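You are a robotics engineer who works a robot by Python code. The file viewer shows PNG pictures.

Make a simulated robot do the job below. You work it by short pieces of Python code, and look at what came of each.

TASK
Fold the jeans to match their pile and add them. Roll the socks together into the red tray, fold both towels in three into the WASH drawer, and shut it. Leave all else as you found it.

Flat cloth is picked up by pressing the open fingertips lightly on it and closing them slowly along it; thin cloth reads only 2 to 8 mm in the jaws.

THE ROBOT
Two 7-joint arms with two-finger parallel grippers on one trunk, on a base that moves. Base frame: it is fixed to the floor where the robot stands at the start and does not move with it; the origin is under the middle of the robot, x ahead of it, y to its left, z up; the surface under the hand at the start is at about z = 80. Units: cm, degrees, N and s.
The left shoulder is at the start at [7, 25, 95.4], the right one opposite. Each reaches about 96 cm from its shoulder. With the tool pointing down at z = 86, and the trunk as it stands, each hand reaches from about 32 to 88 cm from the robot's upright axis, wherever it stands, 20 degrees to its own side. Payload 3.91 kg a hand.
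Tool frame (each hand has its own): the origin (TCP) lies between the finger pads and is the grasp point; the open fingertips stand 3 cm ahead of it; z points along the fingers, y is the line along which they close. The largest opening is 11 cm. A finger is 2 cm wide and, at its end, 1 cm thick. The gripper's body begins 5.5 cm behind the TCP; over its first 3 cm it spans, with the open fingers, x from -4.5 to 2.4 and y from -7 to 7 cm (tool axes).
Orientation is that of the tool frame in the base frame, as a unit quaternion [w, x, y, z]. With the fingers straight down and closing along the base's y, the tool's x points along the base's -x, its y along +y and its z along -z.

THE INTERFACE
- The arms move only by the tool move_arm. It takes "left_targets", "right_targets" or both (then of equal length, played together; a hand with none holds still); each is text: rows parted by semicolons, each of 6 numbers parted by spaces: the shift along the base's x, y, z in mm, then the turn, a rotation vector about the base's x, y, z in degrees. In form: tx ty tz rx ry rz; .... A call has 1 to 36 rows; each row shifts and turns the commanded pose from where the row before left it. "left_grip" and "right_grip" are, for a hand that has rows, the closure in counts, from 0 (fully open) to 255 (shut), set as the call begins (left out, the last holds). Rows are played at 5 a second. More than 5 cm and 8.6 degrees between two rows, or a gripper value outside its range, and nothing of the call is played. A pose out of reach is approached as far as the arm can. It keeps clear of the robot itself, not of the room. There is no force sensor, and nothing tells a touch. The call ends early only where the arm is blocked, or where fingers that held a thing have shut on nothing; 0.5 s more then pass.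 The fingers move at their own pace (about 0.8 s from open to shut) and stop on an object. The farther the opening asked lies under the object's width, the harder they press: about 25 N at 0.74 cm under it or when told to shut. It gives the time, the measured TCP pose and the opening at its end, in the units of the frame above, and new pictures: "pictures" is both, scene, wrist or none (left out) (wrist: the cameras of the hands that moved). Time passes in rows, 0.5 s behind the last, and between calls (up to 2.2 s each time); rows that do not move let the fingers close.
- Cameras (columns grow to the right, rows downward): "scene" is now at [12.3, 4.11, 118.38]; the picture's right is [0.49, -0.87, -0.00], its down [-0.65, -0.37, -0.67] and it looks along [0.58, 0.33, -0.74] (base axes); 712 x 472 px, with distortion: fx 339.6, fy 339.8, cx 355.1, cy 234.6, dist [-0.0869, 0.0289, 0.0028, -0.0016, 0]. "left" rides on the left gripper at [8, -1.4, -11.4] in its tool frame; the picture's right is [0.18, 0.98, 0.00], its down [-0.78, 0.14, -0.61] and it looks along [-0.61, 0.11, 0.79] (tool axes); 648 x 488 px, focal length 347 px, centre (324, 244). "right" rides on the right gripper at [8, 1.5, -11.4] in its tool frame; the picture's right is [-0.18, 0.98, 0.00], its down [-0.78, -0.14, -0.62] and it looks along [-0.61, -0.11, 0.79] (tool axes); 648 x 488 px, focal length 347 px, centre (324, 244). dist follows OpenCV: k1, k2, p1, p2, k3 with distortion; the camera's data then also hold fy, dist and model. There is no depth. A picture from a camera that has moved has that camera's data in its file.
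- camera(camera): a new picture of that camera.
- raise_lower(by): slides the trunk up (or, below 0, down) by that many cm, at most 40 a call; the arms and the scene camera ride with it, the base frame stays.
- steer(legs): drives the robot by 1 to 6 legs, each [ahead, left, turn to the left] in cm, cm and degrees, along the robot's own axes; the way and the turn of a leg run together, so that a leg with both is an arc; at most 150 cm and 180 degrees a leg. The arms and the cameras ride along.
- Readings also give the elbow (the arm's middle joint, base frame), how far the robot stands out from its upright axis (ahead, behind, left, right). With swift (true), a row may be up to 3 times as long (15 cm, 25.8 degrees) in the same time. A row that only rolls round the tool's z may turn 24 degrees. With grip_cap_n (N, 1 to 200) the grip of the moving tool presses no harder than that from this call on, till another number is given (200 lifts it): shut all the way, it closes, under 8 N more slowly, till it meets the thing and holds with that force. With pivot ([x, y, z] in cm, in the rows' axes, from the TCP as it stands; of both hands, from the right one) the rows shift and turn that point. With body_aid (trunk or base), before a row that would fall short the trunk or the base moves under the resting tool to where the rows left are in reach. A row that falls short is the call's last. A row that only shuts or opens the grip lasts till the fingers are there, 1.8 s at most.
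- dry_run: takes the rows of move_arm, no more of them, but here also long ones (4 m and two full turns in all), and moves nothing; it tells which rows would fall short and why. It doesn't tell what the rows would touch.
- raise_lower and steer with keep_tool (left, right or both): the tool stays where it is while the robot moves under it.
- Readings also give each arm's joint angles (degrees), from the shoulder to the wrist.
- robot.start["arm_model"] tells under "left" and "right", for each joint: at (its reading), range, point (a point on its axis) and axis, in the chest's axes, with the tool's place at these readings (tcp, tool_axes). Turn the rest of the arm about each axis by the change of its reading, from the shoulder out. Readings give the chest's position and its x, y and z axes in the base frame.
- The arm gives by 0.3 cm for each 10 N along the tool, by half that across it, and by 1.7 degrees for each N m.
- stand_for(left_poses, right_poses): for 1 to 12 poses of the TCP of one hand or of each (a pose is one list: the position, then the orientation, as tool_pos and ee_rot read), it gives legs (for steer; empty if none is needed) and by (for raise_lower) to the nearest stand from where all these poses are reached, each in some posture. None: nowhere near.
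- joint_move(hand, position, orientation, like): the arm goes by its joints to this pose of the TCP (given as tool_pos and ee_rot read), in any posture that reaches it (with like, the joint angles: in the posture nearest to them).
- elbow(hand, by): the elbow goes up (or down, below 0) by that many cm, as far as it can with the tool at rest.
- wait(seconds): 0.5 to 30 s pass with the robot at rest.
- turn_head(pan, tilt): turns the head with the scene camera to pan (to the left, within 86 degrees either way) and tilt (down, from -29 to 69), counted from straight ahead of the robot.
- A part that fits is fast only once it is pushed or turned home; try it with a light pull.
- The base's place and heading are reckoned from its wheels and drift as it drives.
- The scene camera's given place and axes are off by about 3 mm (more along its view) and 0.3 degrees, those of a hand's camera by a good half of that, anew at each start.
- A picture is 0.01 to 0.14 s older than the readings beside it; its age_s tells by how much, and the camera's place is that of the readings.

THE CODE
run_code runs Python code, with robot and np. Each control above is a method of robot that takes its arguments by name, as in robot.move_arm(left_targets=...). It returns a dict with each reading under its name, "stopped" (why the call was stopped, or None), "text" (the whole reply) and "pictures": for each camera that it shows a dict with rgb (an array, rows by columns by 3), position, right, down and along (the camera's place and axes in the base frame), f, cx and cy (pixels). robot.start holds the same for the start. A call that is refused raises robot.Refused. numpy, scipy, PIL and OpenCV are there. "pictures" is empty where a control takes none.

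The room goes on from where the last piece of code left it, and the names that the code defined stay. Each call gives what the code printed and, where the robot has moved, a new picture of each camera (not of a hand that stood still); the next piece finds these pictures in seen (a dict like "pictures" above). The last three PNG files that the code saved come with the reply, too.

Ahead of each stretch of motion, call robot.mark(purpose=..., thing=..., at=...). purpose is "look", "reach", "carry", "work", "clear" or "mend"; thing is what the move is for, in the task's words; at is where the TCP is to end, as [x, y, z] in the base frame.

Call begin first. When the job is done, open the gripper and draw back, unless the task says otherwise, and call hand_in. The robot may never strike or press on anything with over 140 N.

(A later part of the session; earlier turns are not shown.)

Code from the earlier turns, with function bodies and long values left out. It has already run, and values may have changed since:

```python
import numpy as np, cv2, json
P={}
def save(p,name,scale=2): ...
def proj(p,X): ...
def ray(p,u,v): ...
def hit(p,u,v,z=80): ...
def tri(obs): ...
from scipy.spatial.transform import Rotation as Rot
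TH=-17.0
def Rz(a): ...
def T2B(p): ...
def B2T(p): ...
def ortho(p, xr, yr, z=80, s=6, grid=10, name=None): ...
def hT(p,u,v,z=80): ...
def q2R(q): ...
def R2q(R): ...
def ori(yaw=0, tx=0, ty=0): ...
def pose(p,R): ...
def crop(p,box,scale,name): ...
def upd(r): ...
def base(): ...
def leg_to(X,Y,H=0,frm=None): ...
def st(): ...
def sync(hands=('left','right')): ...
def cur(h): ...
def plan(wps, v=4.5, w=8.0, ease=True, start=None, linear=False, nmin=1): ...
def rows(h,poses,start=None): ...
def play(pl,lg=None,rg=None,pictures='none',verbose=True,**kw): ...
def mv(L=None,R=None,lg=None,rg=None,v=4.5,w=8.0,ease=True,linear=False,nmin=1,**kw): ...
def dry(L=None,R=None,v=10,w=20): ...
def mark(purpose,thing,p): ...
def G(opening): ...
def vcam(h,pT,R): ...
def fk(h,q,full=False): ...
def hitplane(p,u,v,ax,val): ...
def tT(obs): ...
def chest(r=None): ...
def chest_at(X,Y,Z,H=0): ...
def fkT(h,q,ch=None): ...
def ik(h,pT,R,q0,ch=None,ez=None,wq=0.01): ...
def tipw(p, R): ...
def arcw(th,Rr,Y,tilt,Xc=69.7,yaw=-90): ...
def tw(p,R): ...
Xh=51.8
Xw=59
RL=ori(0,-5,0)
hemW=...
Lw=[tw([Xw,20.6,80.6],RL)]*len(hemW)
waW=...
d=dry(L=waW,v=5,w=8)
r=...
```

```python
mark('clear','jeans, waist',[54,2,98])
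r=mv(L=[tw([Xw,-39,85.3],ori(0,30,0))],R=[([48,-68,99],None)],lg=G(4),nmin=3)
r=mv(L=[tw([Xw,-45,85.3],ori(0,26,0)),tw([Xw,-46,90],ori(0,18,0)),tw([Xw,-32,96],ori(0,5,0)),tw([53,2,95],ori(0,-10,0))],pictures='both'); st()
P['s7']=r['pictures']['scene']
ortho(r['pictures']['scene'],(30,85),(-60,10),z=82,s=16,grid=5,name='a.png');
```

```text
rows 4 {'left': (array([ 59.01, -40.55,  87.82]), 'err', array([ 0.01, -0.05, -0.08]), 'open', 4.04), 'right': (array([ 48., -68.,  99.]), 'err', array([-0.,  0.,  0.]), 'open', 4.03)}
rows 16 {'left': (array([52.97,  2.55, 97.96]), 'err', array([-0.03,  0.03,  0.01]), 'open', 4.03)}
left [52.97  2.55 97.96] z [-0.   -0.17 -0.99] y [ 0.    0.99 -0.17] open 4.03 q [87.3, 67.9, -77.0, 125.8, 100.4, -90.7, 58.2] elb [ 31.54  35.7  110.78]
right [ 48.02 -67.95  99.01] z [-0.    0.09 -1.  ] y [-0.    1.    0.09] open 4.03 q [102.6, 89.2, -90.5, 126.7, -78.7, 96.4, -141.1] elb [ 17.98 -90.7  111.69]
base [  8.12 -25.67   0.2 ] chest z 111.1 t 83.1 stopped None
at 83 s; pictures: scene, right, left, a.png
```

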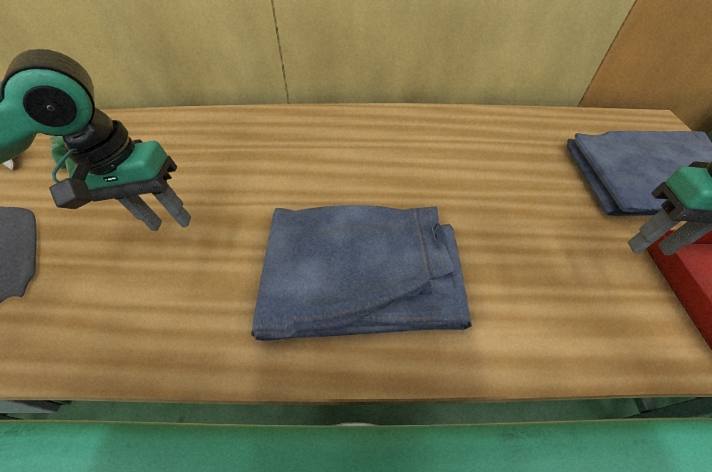

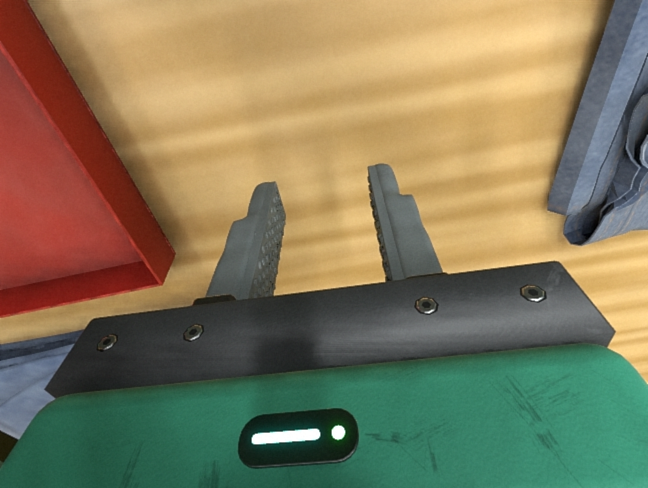

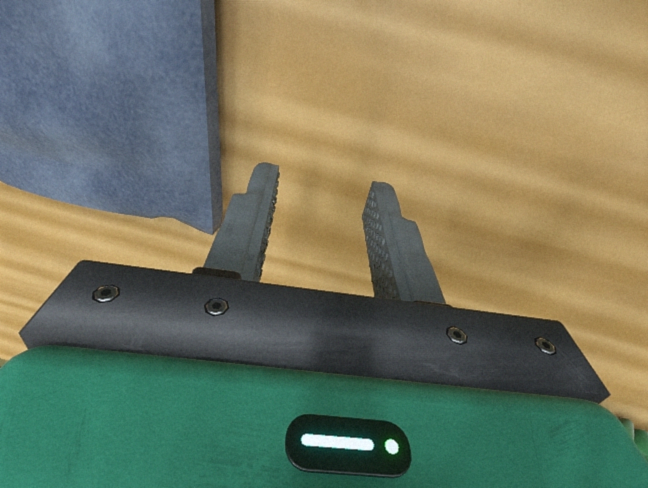

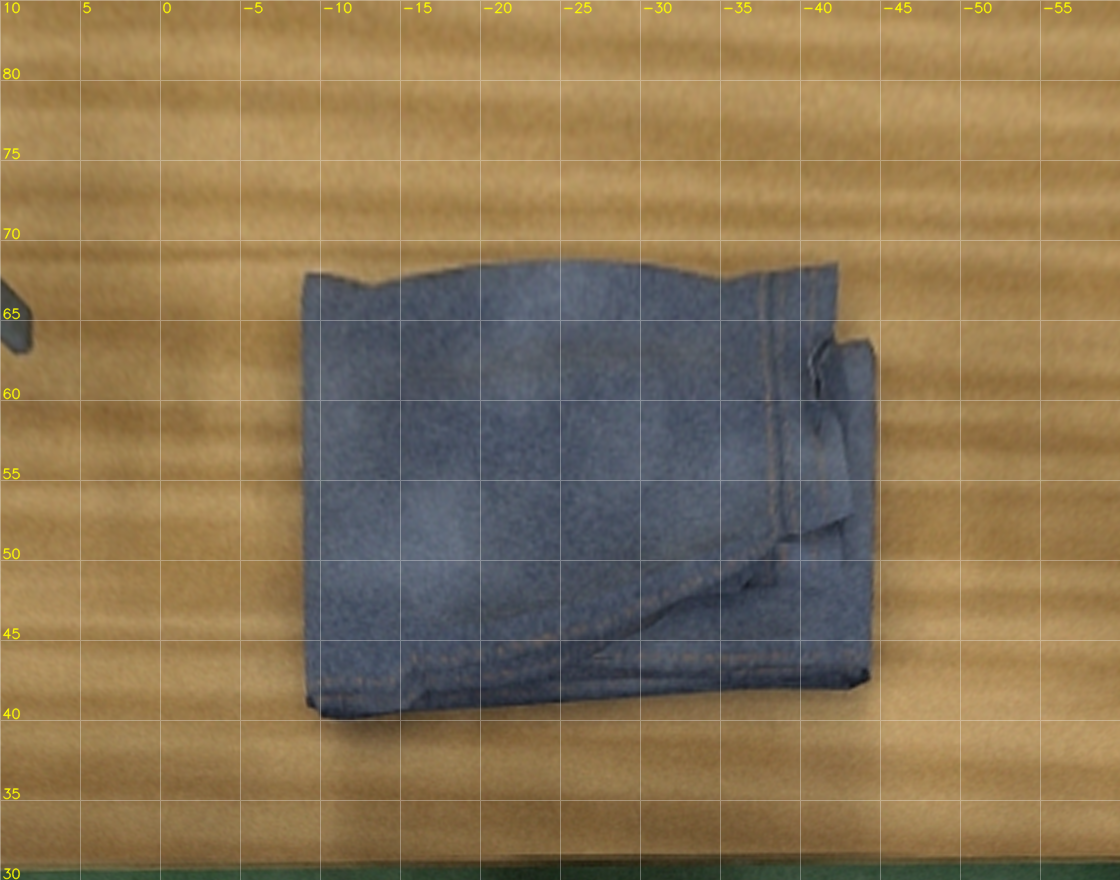

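```python
P['l7']=seen['left'];P['r7']=seen['right']
print('left far corner',tT([(P['l7'],215,232),(P['s7'],274,209)]))
print('right far corner',tT([(P['r7'],549,209),(P['s7'],452,226)]))
for z in (80.5,81,82): print(z,hT(P['l7'],217,50,z),hT(P['l7'],221,200,z),hT(P['r7'],608,10,z),hT(P['r7'],552,200,z))
def pin(side,X,Y,z,w,th,yaw=0):
    # side=+1: inner finger on +Y' side (right hand); the inner fingertip's pad edge at (X,Y,z)
    R=ori(yaw,side*th,0); y=np.array([0,np.cos(np.radians(th)),side*np.sin(np.radians(th))])
    return tw(np.array([X,Y,z])-side*y*w/2,R)
Xg=54.5
dry(L=[pin(-1,Xg,-14.7,81.6,6.5,11.5),pin(-1,Xg,-14.7,81.6,2,30),pin(-1,Xg,-16,98,2,40)],R=[pin(1,Xg,-39,81.6,6.5,11.5),pin(1,Xg,-39,81.6,2,30),pin(1,Xg,-37.7,98,2,40)],v=5,w=8);
```

```text
left far corner (array([67.48, -8.96, 82.28]), [array([ 0.5, -1.3]), array([ 0. , -0.7])])
right far corner (array([ 63.63, -44.93,  81.28]), [array([0.3, 1.2]), array([-0. ,  0.6])])
80.5 [51.19 -9.37 80.5 ] [64.84 -9.1  80.5 ] [ 46.06 -43.82  80.5 ] [ 62.97 -44.32  80.5 ]
81 [51.08 -9.15 81.  ] [64.49 -8.89 81.  ] [ 45.96 -44.21  81.  ] [ 62.59 -44.71  81.  ]
82 [50.87 -8.72 82.  ] [63.81 -8.47 82.  ] [ 45.75 -45.    82.  ] [ 61.82 -45.48  82.  ]
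dry n= 12 every row is in reach
at 83 s; pictures: scene
```

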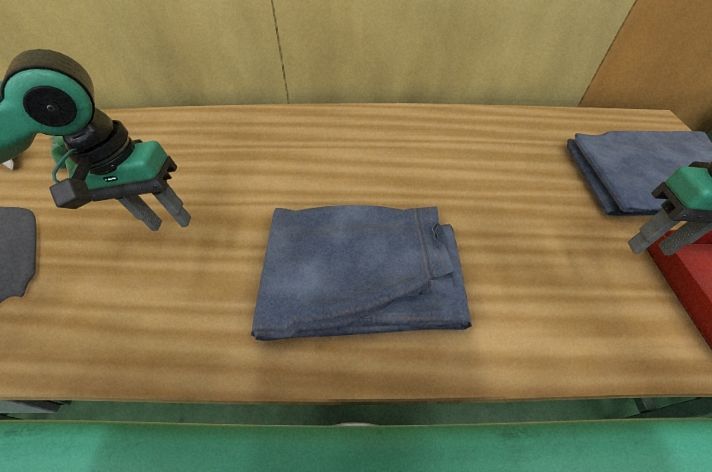

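```python
YL,YR=-14.5,-39.2
mark('reach','folded jeans',[Xg,-43,84])
r=mv(L=[pin(-1,Xg,YL+1,89,6.5,11.5),pin(-1,Xg,YL,84,6.5,11.5)],R=[pin(1,Xg,YR-2,89,6.5,11.5),pin(1,Xg,YR,84,6.5,11.5)],lg=G(6.5),rg=G(6.5))
r=mv(L=[pin(-1,Xg,YL,81.5,6.5,11.5)],R=[pin(1,Xg,YR,81.5,6.5,11.5)],v=1.0,pictures='both'); st()
```

```text
rows 9 {'left': (array([ 54.47, -10.66,  86.25]), 'err', array([-0.03,  0.06, -0.04]), 'open', 6.53), 'right': (array([ 54.46, -43.03,  86.31]), 'err', array([-0.04, -0.04,  0.02]), 'open', 6.53)}
rows 4 {'left': (array([ 54.46, -10.67,  84.03]), 'err', array([-0.04,  0.04,  0.24]), 'open', 6.53), 'right': (array([ 54.43, -43.09,  84.11]), 'err', array([-0.07, -0.11,  0.32]), 'open', 6.52)}
left [ 54.46 -10.67  84.03] z [-0.   -0.21 -0.98] y [ 0.    0.98 -0.21] open 6.53 q [74.5, 48.5, -85.6, 122.5, 80.8, -78.0, 72.9] elb [ 41.71  28.01 103.61]
right [ 54.43 -43.09  84.11] z [ 0.01  0.2  -0.98] y [-0.    0.98  0.2 ] open 6.52 q [87.8, 52.4, -101.3, 123.8, -95.2, 68.6, -108.5] elb [ 41.29 -81.07 109.61]
base [  8.12 -25.67   0.2 ] chest z 110.95 t 87.3 stopped None
at 87 s; pictures: scene, right, left
```

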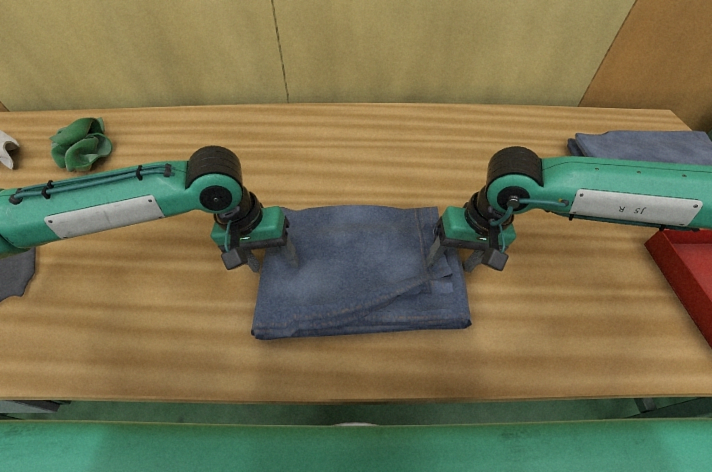

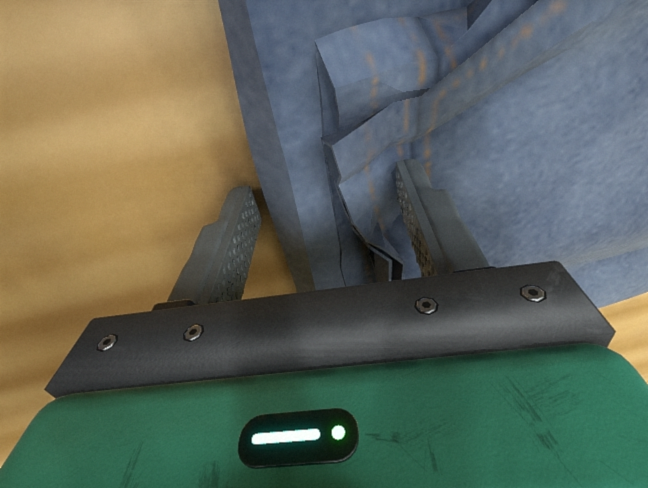

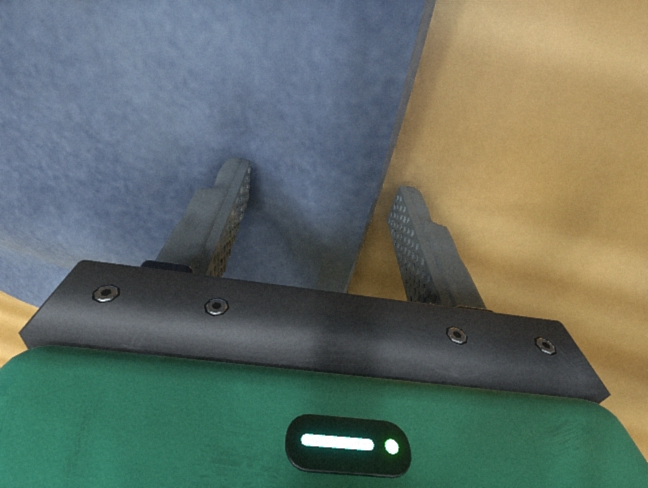

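```python
mark('work','grip the folded jeans',[Xg,-41.5,83.6])
for w_,th in ((5,15.5),(3.7,20),(2.6,27)):
    r=mv(L=[pin(-1,Xg,YL,81.55,w_,th)],R=[pin(1,Xg,YR,81.55,w_,th)],lg=G(w_),rg=G(w_),nmin=1,ease=False)
r=mv(L=[pin(-1,Xg,YL,81.6,2,32)],R=[pin(1,Xg,YR,81.6,2,32)],lg=255,rg=255,nmin=2,ease=False,pictures='both'); st()
```

```text
rows 1 {'left': (array([ 54.42, -11.13,  84.02]), 'err', array([-0.08,  0.15,  0.25]), 'open', 4.88), 'right': (array([ 54.42, -42.52,  84.05]), 'err', array([-0.08, -0.11,  0.28]), 'open', 5.04)}
rows 1 {'left': (array([ 54.49, -11.54,  84.04]), 'err', array([-0.01,  0.19,  0.3 ]), 'open', 3.82), 'right': (array([ 54.44, -42.05,  84.08]), 'err', array([-0.06, -0.09,  0.34]), 'open', 3.76)}
rows 1 {'left': (array([ 54.49, -11.95,  84.04]), 'err', array([-0.01,  0.03,  0.41]), 'open', 2.78), 'right': (array([ 54.5 , -41.95,  84.  ]), 'err', array([-0.  , -0.23,  0.37]), 'open', 2.81)}
rows 2 {'left': (array([ 54.48, -11.94,  84.07]), 'err', array([-0.02,  0.12,  0.46]), 'open', 1.93), 'right': (array([ 54.57, -41.84,  84.03]), 'err', array([ 0.07, -0.21,  0.42]), 'open', 1.88)}
left [ 54.48 -11.94  84.07] z [ 0.01 -0.53 -0.85] y [-0.    0.85 -0.53] open 1.93 q [66.8, 55.2, -80.8, 122.3, 87.8, -59.3, 61.9] elb [ 37.31  31.18 101.79]
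right [ 54.57 -41.84  84.03] z [ 0.01  0.54 -0.84] y [0.   0.84 0.54] open 1.88 q [79.6, 59.6, -96.3, 122.6, -86.1, 51.3, -122.3] elb [ 37.01 -84.04 107.01]
base [  8.12 -25.66   0.2 ] chest z 111.12 t 91.2 stopped None
at 91 s; pictures: scene, right, left
```

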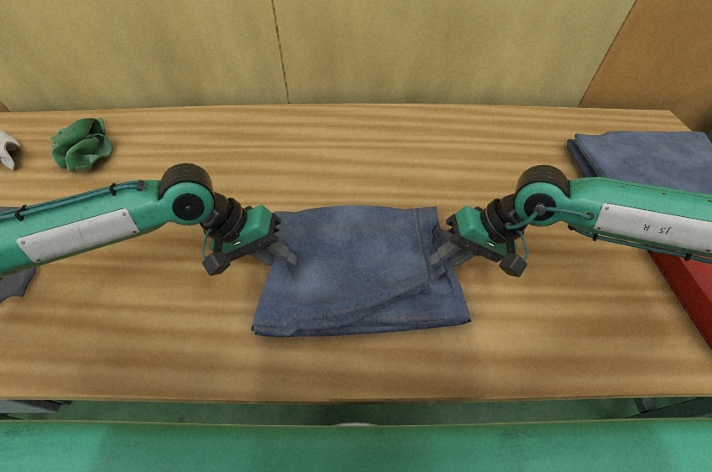

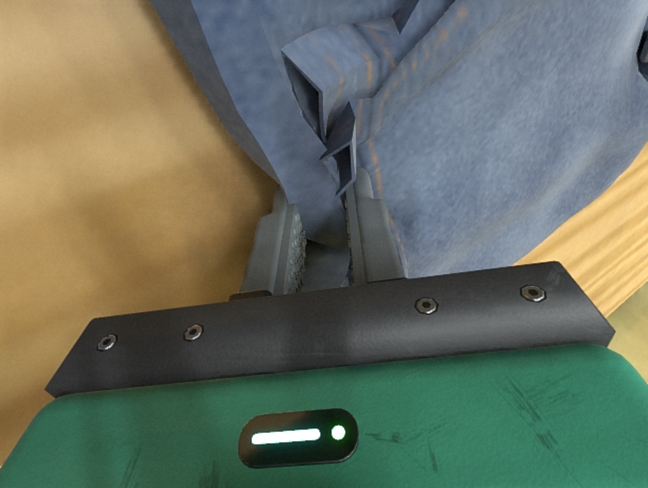

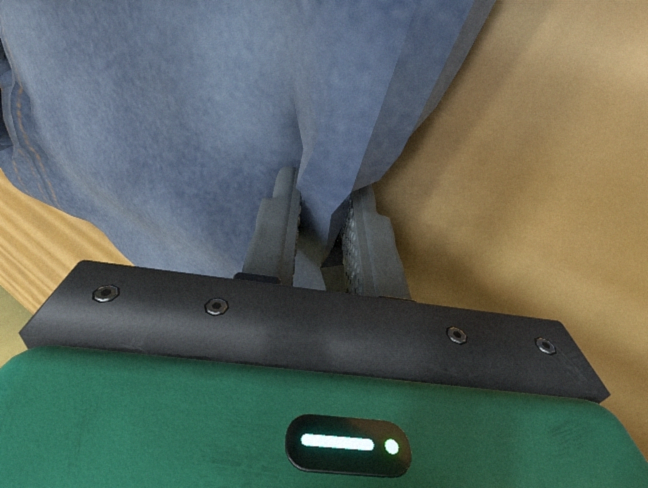

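```python
mark('carry','folded jeans',[Xg+5,-41,99])
r=mv(L=[pin(-1,Xg,YL-0.7,86,1.9,36),pin(-1,Xg+5,YL-1,97,1.9,42)],R=[pin(1,Xg,YR+0.7,86,1.9,36),pin(1,Xg+5,YR+1,97,1.9,42)],v=2.5,pictures='both'); st()
```

```text
rows 8 {'left': (array([ 59.51, -12.87,  98.55]), 'err', array([ 0.01, -0.09, -0.04]), 'open', 1.68), 'right': (array([ 59.47, -40.86,  98.62]), 'err', array([-0.03,  0.06,  0.03]), 'open', 1.77)}
left [ 59.51 -12.87  98.55] z [-0.   -0.67 -0.75] y [-0.    0.75 -0.67] open 1.68 q [75.9, 53.4, -69.7, 116.0, 107.5, -65.2, 57.7] elb [ 39.55  30.38 105.61]
right [ 59.47 -40.86  98.62] z [ 0.    0.67 -0.74] y [-0.    0.74  0.67] open 1.77 q [88.2, 58.9, -84.8, 116.6, -65.1, 58.7, -128.3] elb [ 37.75 -83.84 110.58]
base [  8.12 -25.66   0.2 ] chest z 111.09 t 93.5 stopped None
at 94 s; pictures: scene, right, left
```

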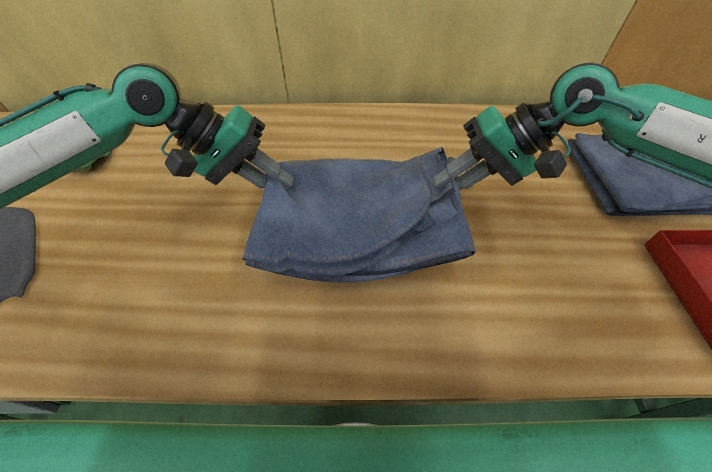

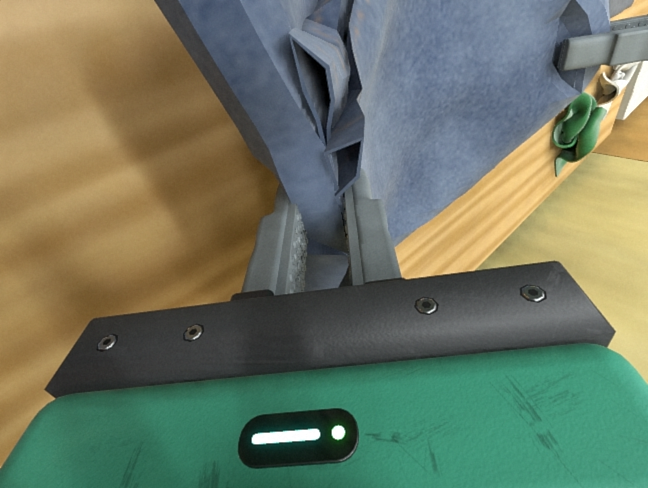

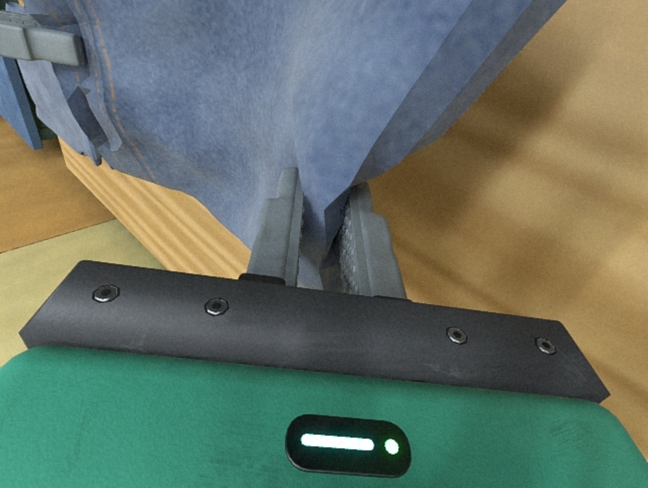

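```python
low=[hitplane(seen['scene'],350,282,0,x) for x in (46,47.5)]; print(low)
if low[0][2]>87.5:
    mark('carry','folded jeans',[Xg+5,-101,99])
    r=upd(robot.steer(legs=[leg_to(8,-87)])); sync(); st()
    P['s8']=r['pictures']['scene']
    ortho(P['s8'],(30,115),(-130,-60),z=85,s=12,grid=5,name='a.png');
```

```text
[array([ 46.  , -24.85,  90.09]), array([ 47.5 , -24.79,  87.48])]
left [ 59.01 -73.71  98.49] z [-0.01 -0.67 -0.75] y [ 0.01  0.75 -0.67] open 1.68 q [75.8, 53.5, -69.7, 116.1, 107.5, -65.1, 57.7] elb [ 39.25 -30.22 105.61]
right [  58.78 -101.84   98.53] z [ 0.    0.67 -0.74] y [0.   0.74 0.67] open 1.77 q [88.0, 59.0, -84.7, 116.5, -64.9, 58.7, -128.6] elb [  36.65 -144.5   110.49]
base [  7.37 -86.17  -0.2 ] chest z 111.09 t 97.6 stopped None
at 98 s; pictures: scene, right, left, a.png
```

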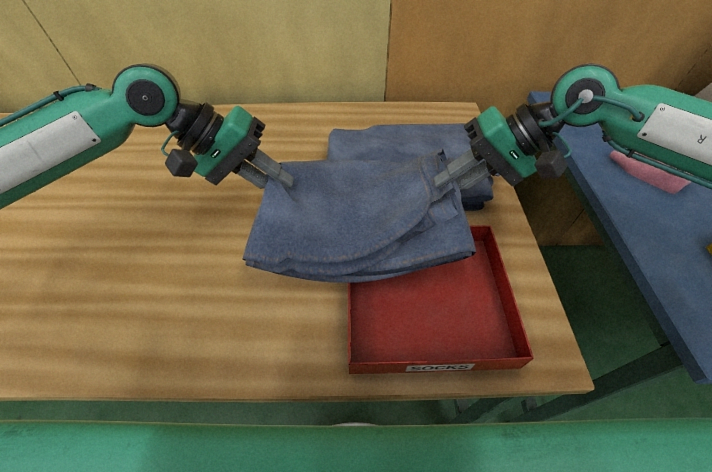

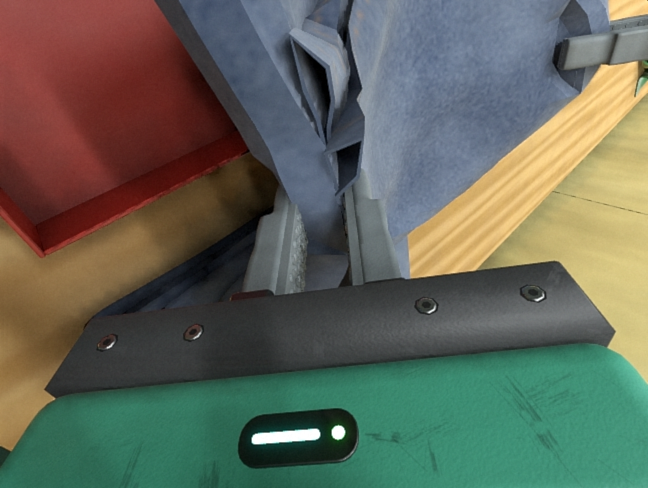

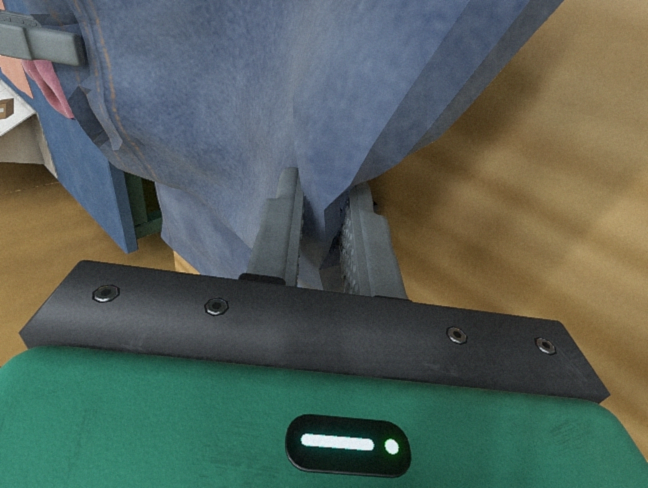

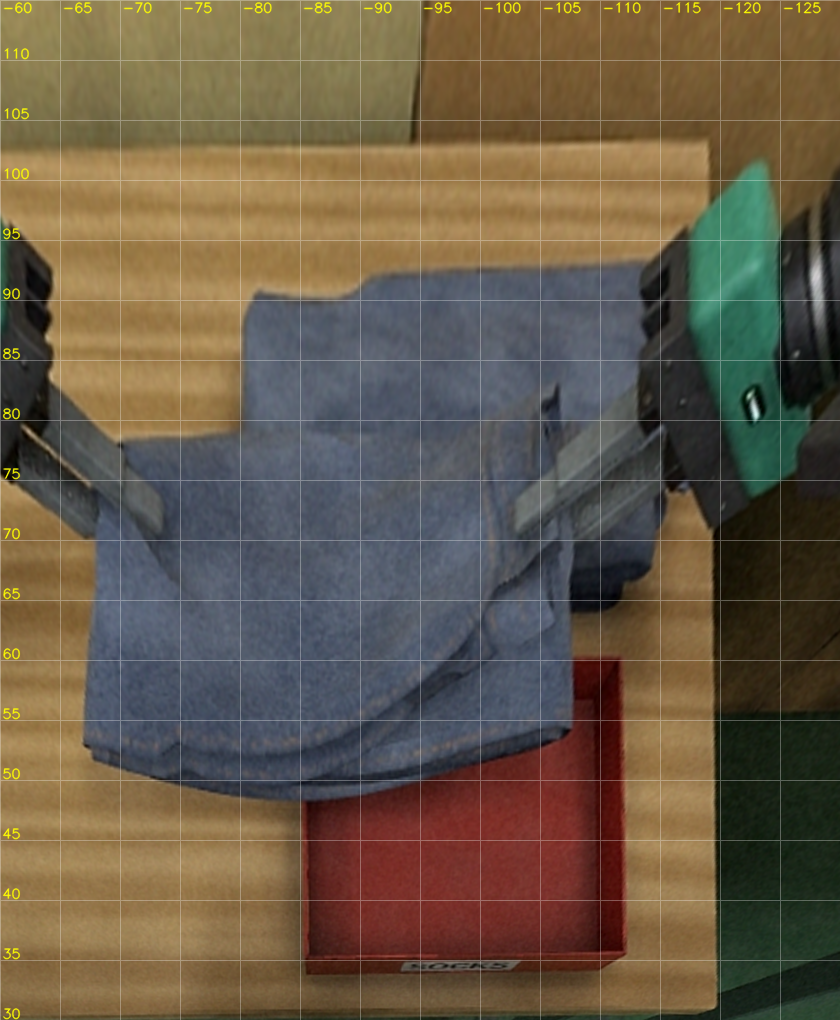

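```python
Xp=79.1;Yc=-97.3
mark('carry','folded jeans onto their pile',[Xp,Yc-15,90.5])
Lw=[pin(-1,70,Yc+16,99,1.8,42),pin(-1,Xp,Yc+11.35,97,1.8,42),pin(-1,Xp,Yc+11.6,92.5,1.8,39),pin(-1,Xp,Yc+12.3,88.3,1.8,35)]
Rw=[pin(1,70,Yc+16-22.7,99,1.8,42),pin(1,Xp,Yc-11.35,97,1.8,42),pin(1,Xp,Yc-11.6,92.5,1.8,39),pin(1,Xp,Yc-12.3,88.3,1.8,35)]
d=dry(L=Lw,R=Rw,v=5,w=8)
if 'every row' in d['text']:
    r=mv(L=Lw,R=Rw,v=2.8,pictures='both'); st()
    ortho(r['pictures']['scene'],(50,105),(-130,-65),z=87,s=14,grid=5,name='a.png');
```

```text
dry n= 7 every row is in reach
rows 13 {'left': (array([ 79.1 , -82.44,  90.5 ]), 'err', array([-0.  ,  0.11,  0.26]), 'open', 1.68), 'right': (array([  79.07, -112.16,   90.36]), 'err', array([-0.03, -0.11,  0.12]), 'open', 1.77)}
left [ 79.1  -82.44  90.5 ] z [ 0.   -0.58 -0.82] y [-0.    0.82 -0.58] open 1.68 q [77.8, 24.2, -76.0, 71.1, 102.1, -69.7, 41.4] elb [ 51.05 -46.61 103.79]
right [  79.07 -112.16   90.36] z [ 0.    0.57 -0.82] y [-0.    0.82  0.57] open 1.77 q [83.2, 43.8, -85.6, 70.1, -62.2, 73.3, -159.3] elb [  44.44 -137.52  107.71]
base [  7.37 -86.18  -0.2 ] chest z 111.11 t 100.9 stopped None
at 101 s; pictures: scene, right, left, a.png
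```

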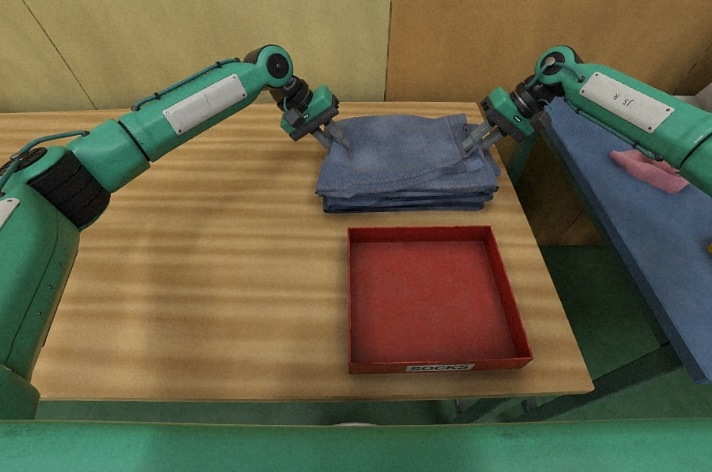

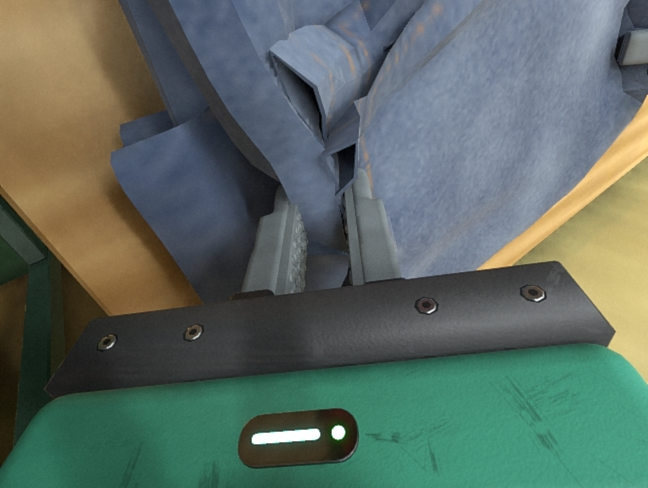

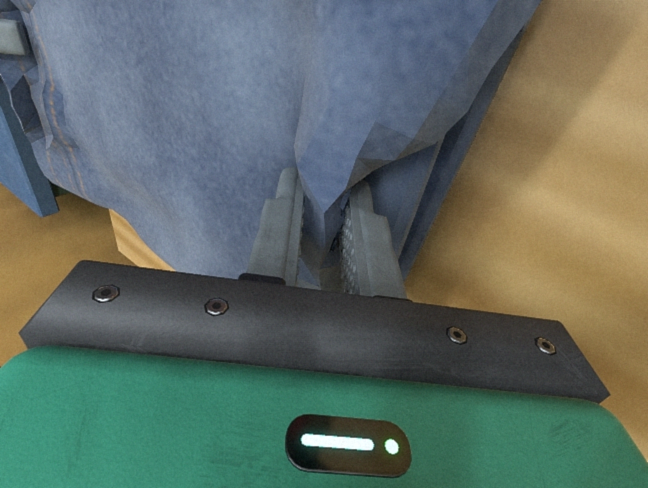

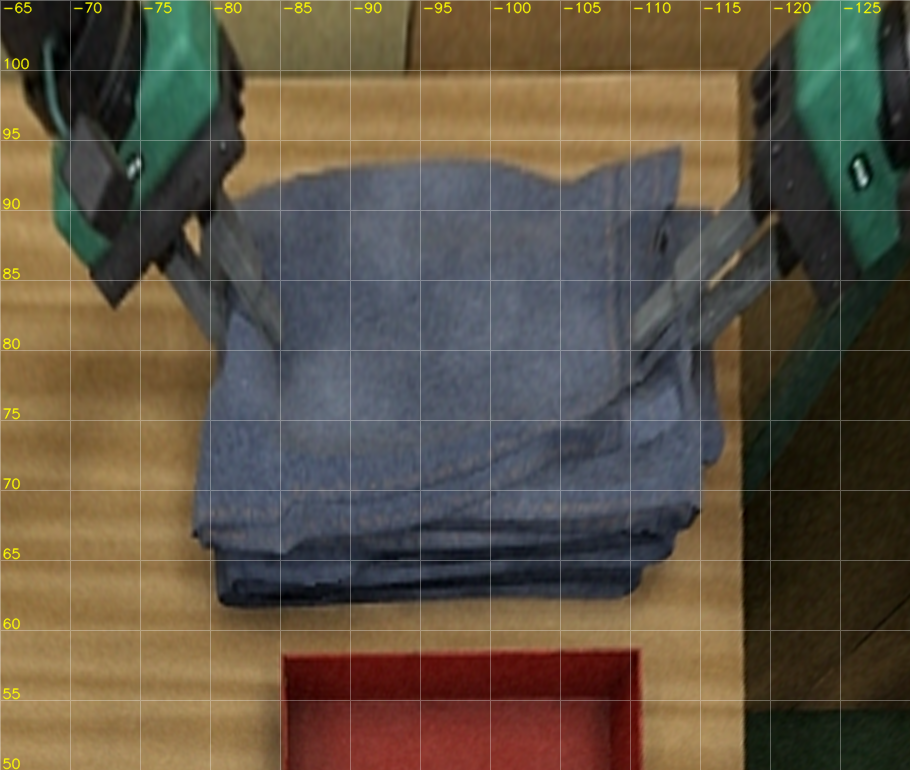

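```python
mark('clear','folded jeans',[60,-118,104])
pl_,Rl_=cur('left');pr_,Rr_=cur('right')
r=mv(L=[(pl_+[0,0.8,1.1],None)],R=[(pr_+[0,-0.8,1.0],None)],lg=G(4.5),rg=G(4.5),nmin=2,ease=False)
r=mv(L=[(pl_+[0,5.5,2.5],None),(pl_+[-4,9,9],ori(0,-25,0)),([60,-66,104],ori(0,-5,0))],R=[(pr_+[0,-5.5,2.5],None),(pr_+[-4,-8,9],ori(0,25,0)),([60,-118,104],ori(-10,5,0))],v=3.5,pictures='both'); st()
P['s9']=r['pictures']['scene']
ortho(r['pictures']['scene'],(50,105),(-130,-65),z=87,s=14,grid=5,name='a.png'); crop(P['s9'],(290,90,530,230),5,'b.png')
```

```text
rows 2 {'left': (array([ 79.09, -81.8 ,  91.33]), 'err', array([-0.01, -0.06, -0.01]), 'open', 4.48), 'right': (array([  78.97, -112.81,   91.29]), 'err', array([-0.13,  0.05,  0.05]), 'open', 4.48)}
rows 11 {'left': (array([ 59.98, -65.97, 104.02]), 'err', array([-0.02,  0.03,  0.02]), 'open', 4.48), 'right': (array([  59.86, -117.87,  104.09]), 'err', array([-0.14,  0.13,  0.09]), 'open', 4.47)}
left [ 59.98 -65.97 104.02] z [ 0.   -0.09 -1.  ] y [-0.    1.   -0.09] open 4.48 q [96.4, 48.6, -79.2, 111.6, 101.7, -98.0, 65.1] elb [ 42.27 -32.56 114.6 ]
right [  59.86 -117.87  104.09] z [ 0.    0.09 -1.  ] y [0.18 0.98 0.08] open 4.47 q [105.4, 62.2, -90.4, 110.4, -75.5, 95.9, -120.4] elb [  34.1 -145.7  116.5]
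base [  7.37 -86.18  -0.2 ] chest z 111.11 t 105.6 stopped None
at 106 s; pictures: scene, right, left, a.png, b.png
```

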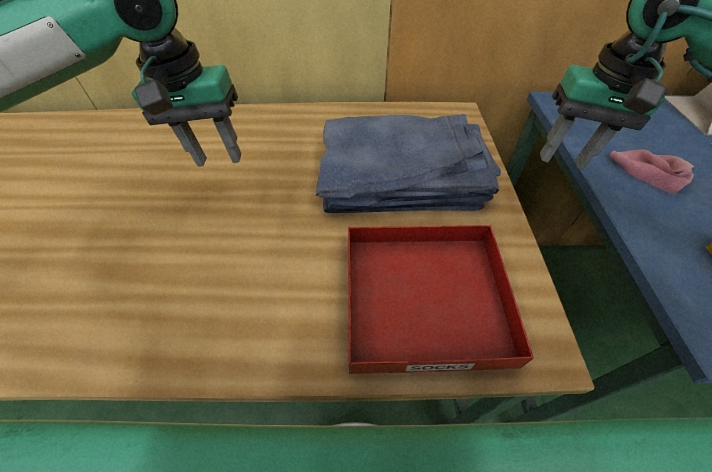

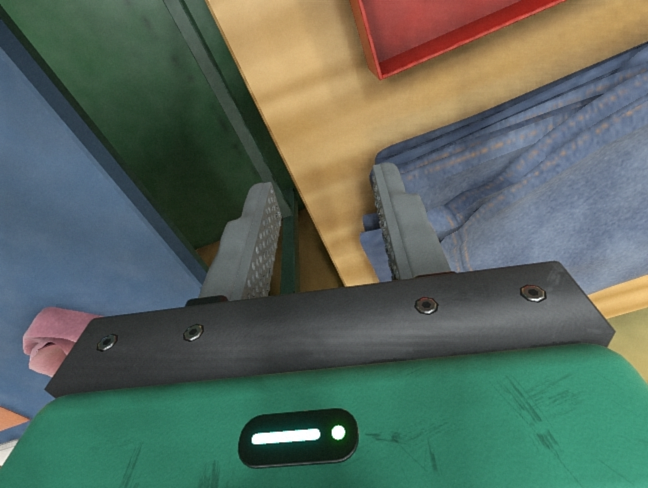

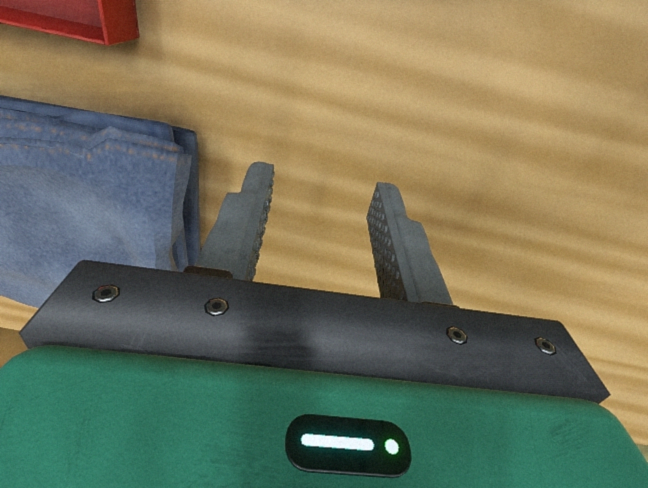

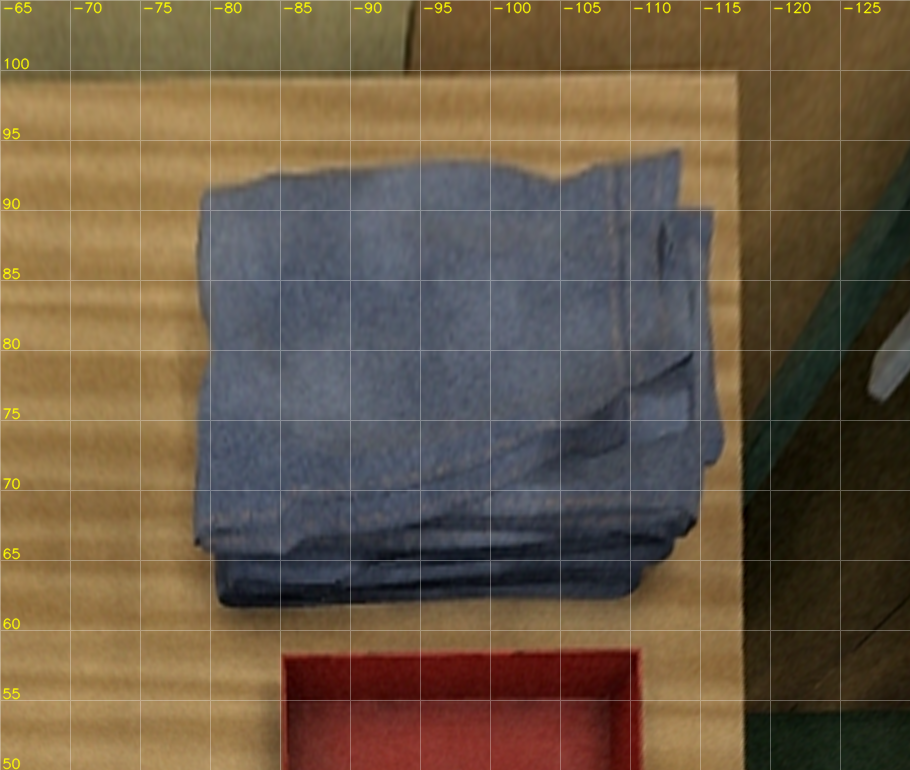

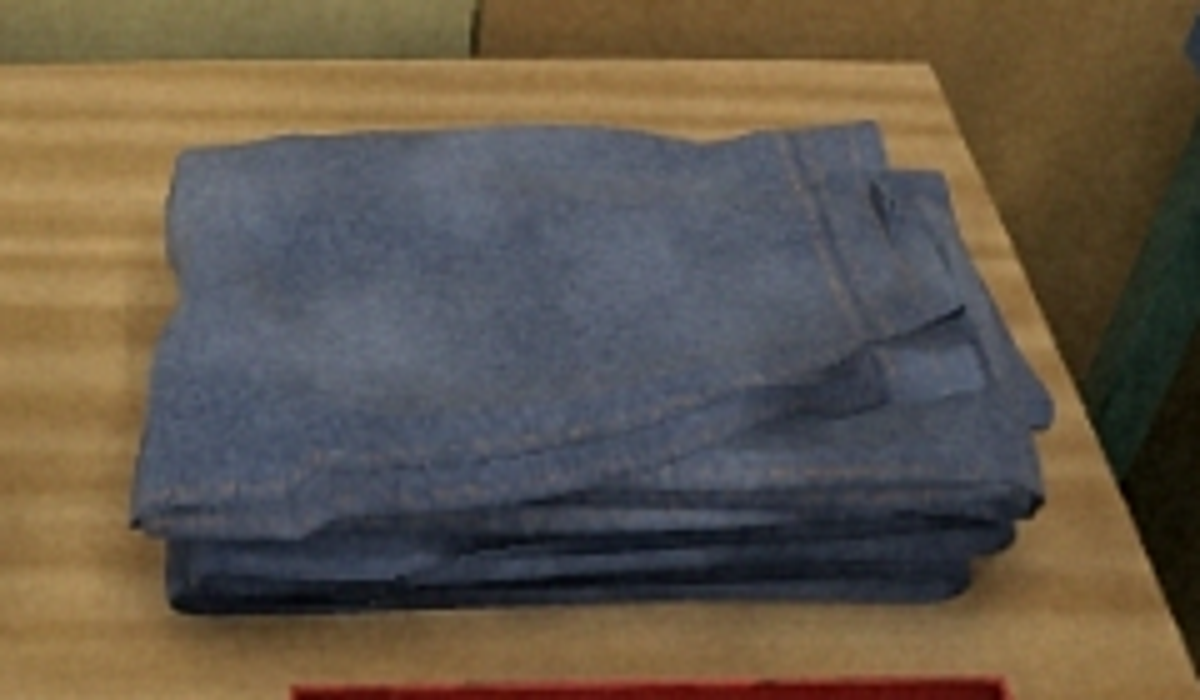

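```python
mark('reach','socks',[53,30,104])
r=upd(robot.steer(legs=[leg_to(1,59)])); sync(); st()
P['s10']=r['pictures']['scene'];P['l10']=None
ortho(P['s10'],(20,115),(20,105),z=80,s=11,grid=5,name='a.png'); save(P['s10'],'b.png')
```

```text
left [ 57.68  74.76 104.06] z [-0.   -0.09 -1.  ] y [ 0.03  1.   -0.09] open 4.48 q [96.4, 48.5, -79.2, 111.5, 101.8, -98.0, 65.1] elb [ 41.09 108.78 114.6 ]
right [ 55.91  22.93 104.06] z [ 0.    0.09 -1.  ] y [0.21 0.97 0.09] open 4.47 q [105.3, 62.2, -90.4, 110.3, -75.5, 95.9, -120.5] elb [ 29.26  -4.01 116.51]
base [ 4.6  56.43 -2.2 ] chest z 111.1 t 112.8 stopped None
at 113 s; pictures: scene, right, left, a.png, b.png
```

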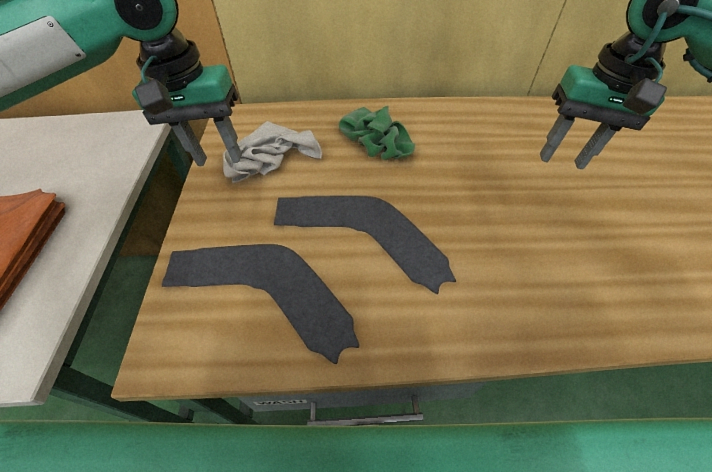

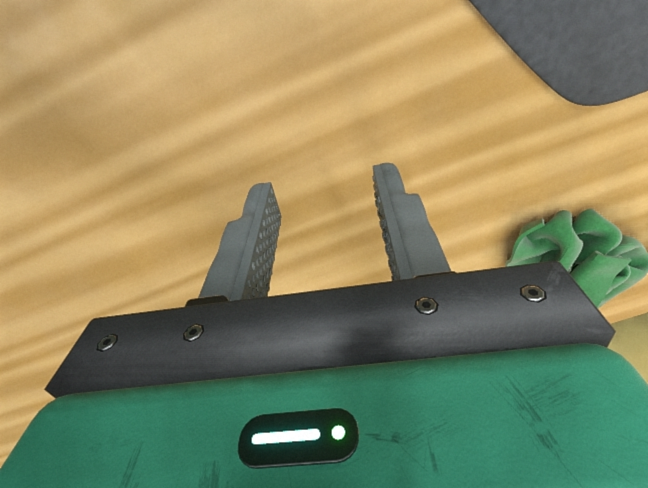

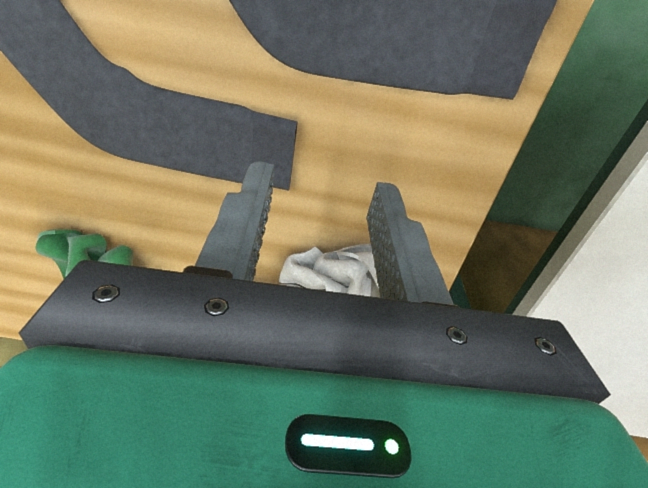

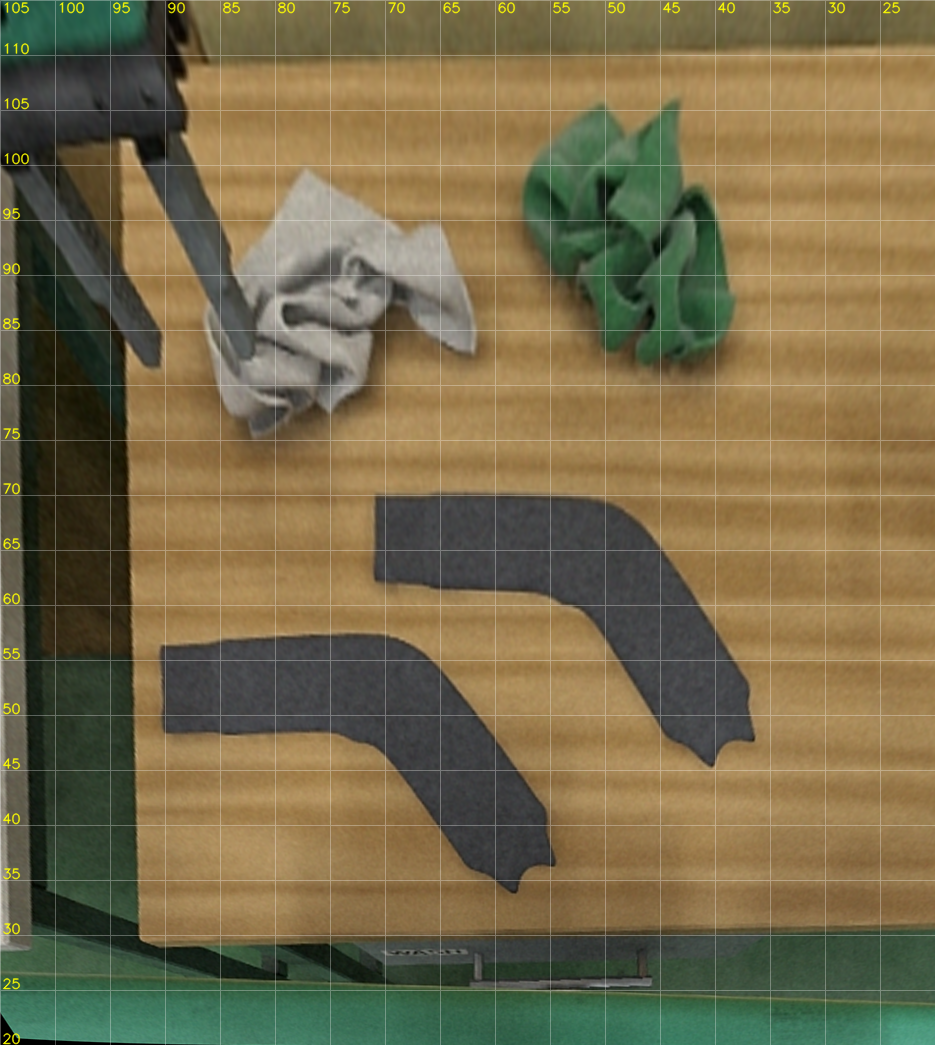

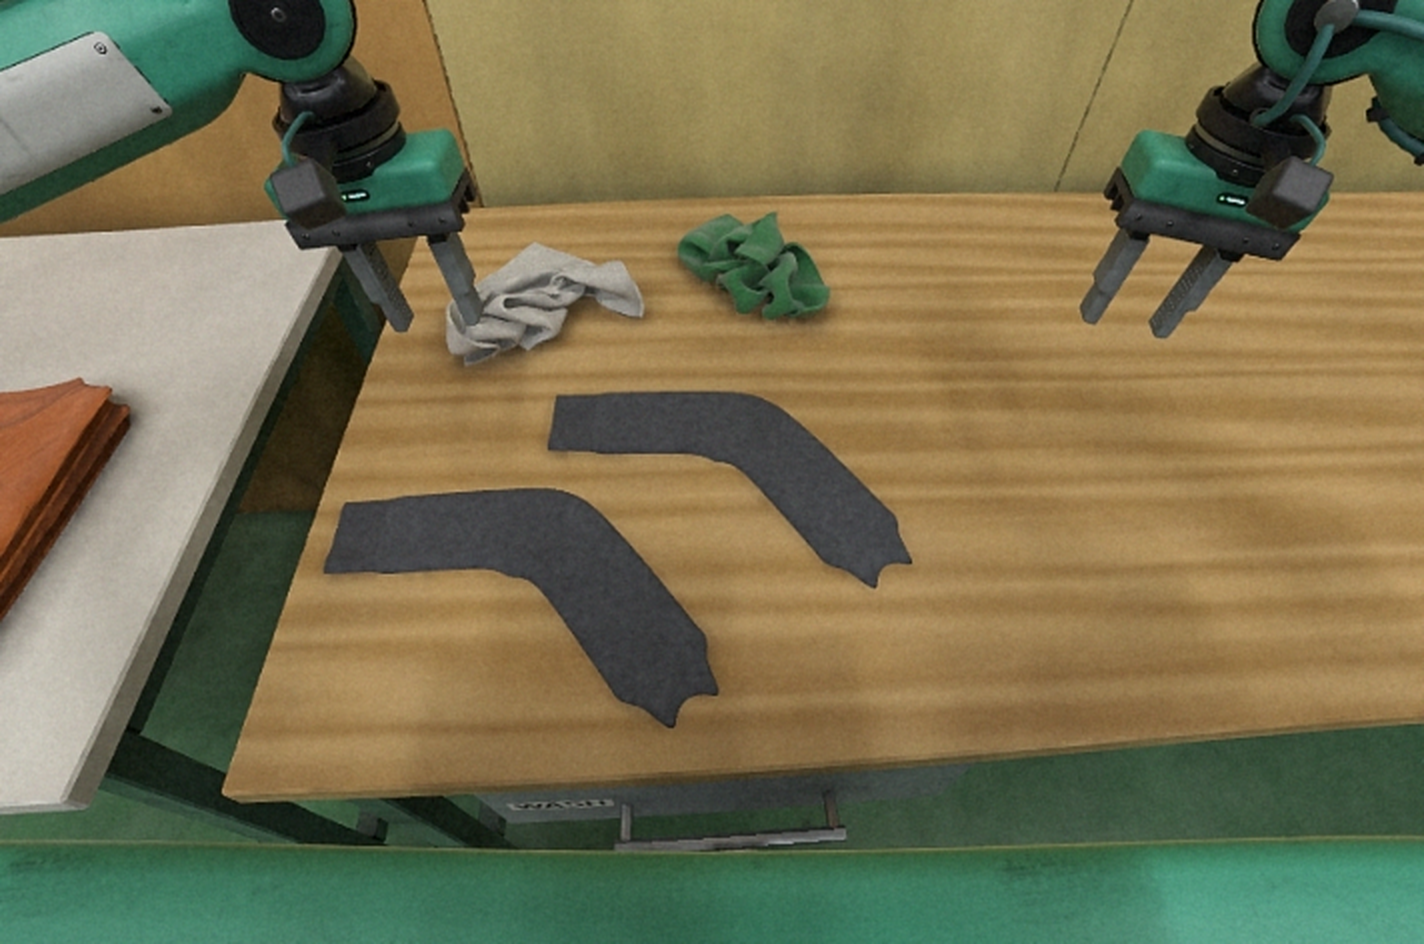

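```python
def oriA(a,th,s=1):
    d=np.array([np.cos(np.radians(a)),np.sin(np.radians(a)),0]); zz=np.array([0,0,1.]); t=np.radians(th)
    z=d*np.sin(t)-zz*np.cos(t); u=d*np.cos(t)+zz*np.sin(t); y=s*u; x=np.cross(y,z)
    return Rot.from_euler('z',TH,degrees=True)*Rot.from_matrix(np.stack([x,y,z],1)),u
def pn(p,a,w,th,s=1):
    # inner fingertip's pad edge at p; a: heading from outer to inner finger; th: lean of the hand to the outer side
    R,u=oriA(a,th,s); return tw(np.array(p,float)-u*w/2,R)
ZT=80.15
cA=np.array([66.1,67.5]);tA=np.array([50.7,41.1])
mark('reach','socks',[66.1,69.5,83.3])
Lw=[pn([*cA,89],-90,4,4,-1),pn([*cA,82.3],-90,4,4,-1)]; Rw=[pn([*tA,89],33.4,4.5,4),pn([*tA,82.3],33.4,4.5,4)]
r=mv(L=Lw,R=Rw,lg=G(4),rg=G(4.5))
r=mv(L=[pn([*cA,80.35],-90,4,4,-1)],R=[pn([*tA,80.35],33.4,4.5,4)],v=1,pictures='both'); st()
```

```text
rows 9 {'left': (array([66.05, 69.77, 85.16]), 'err', array([-0.05,  0.06,  0.01]), 'open', 3.98), 'right': (array([48.66, 39.75, 85.08]), 'err', array([ 0.01,  0.01, -0.06]), 'open', 4.47)}
rows 2 {'left': (array([66.08, 69.74, 83.42]), 'err', array([-0.02,  0.03,  0.22]), 'open', 3.98), 'right': (array([48.62, 39.74, 83.35]), 'err', array([-0.03, -0.01,  0.16]), 'open', 4.47)}
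left [66.08 69.74 83.42] z [ 0.   -0.07 -1.  ] y [ 0.    1.   -0.07] open 3.98 q [80.7, 36.8, -89.5, 95.2, 84.0, -81.9, 60.3] elb [ 45.89 102.29 105.69]
right [48.62 39.74 83.35] z [ 0.06  0.04 -1.  ] y [0.83 0.55 0.07] open 4.47 q [90.2, 44.1, -105.2, 126.6, -102.3, 75.3, -41.4] elb [ 39.88   3.62 110.62]
base [ 4.61 56.42 -2.2 ] chest z 110.97 t 116.5 stopped None
at 116 s; pictures: scene, right, left
```

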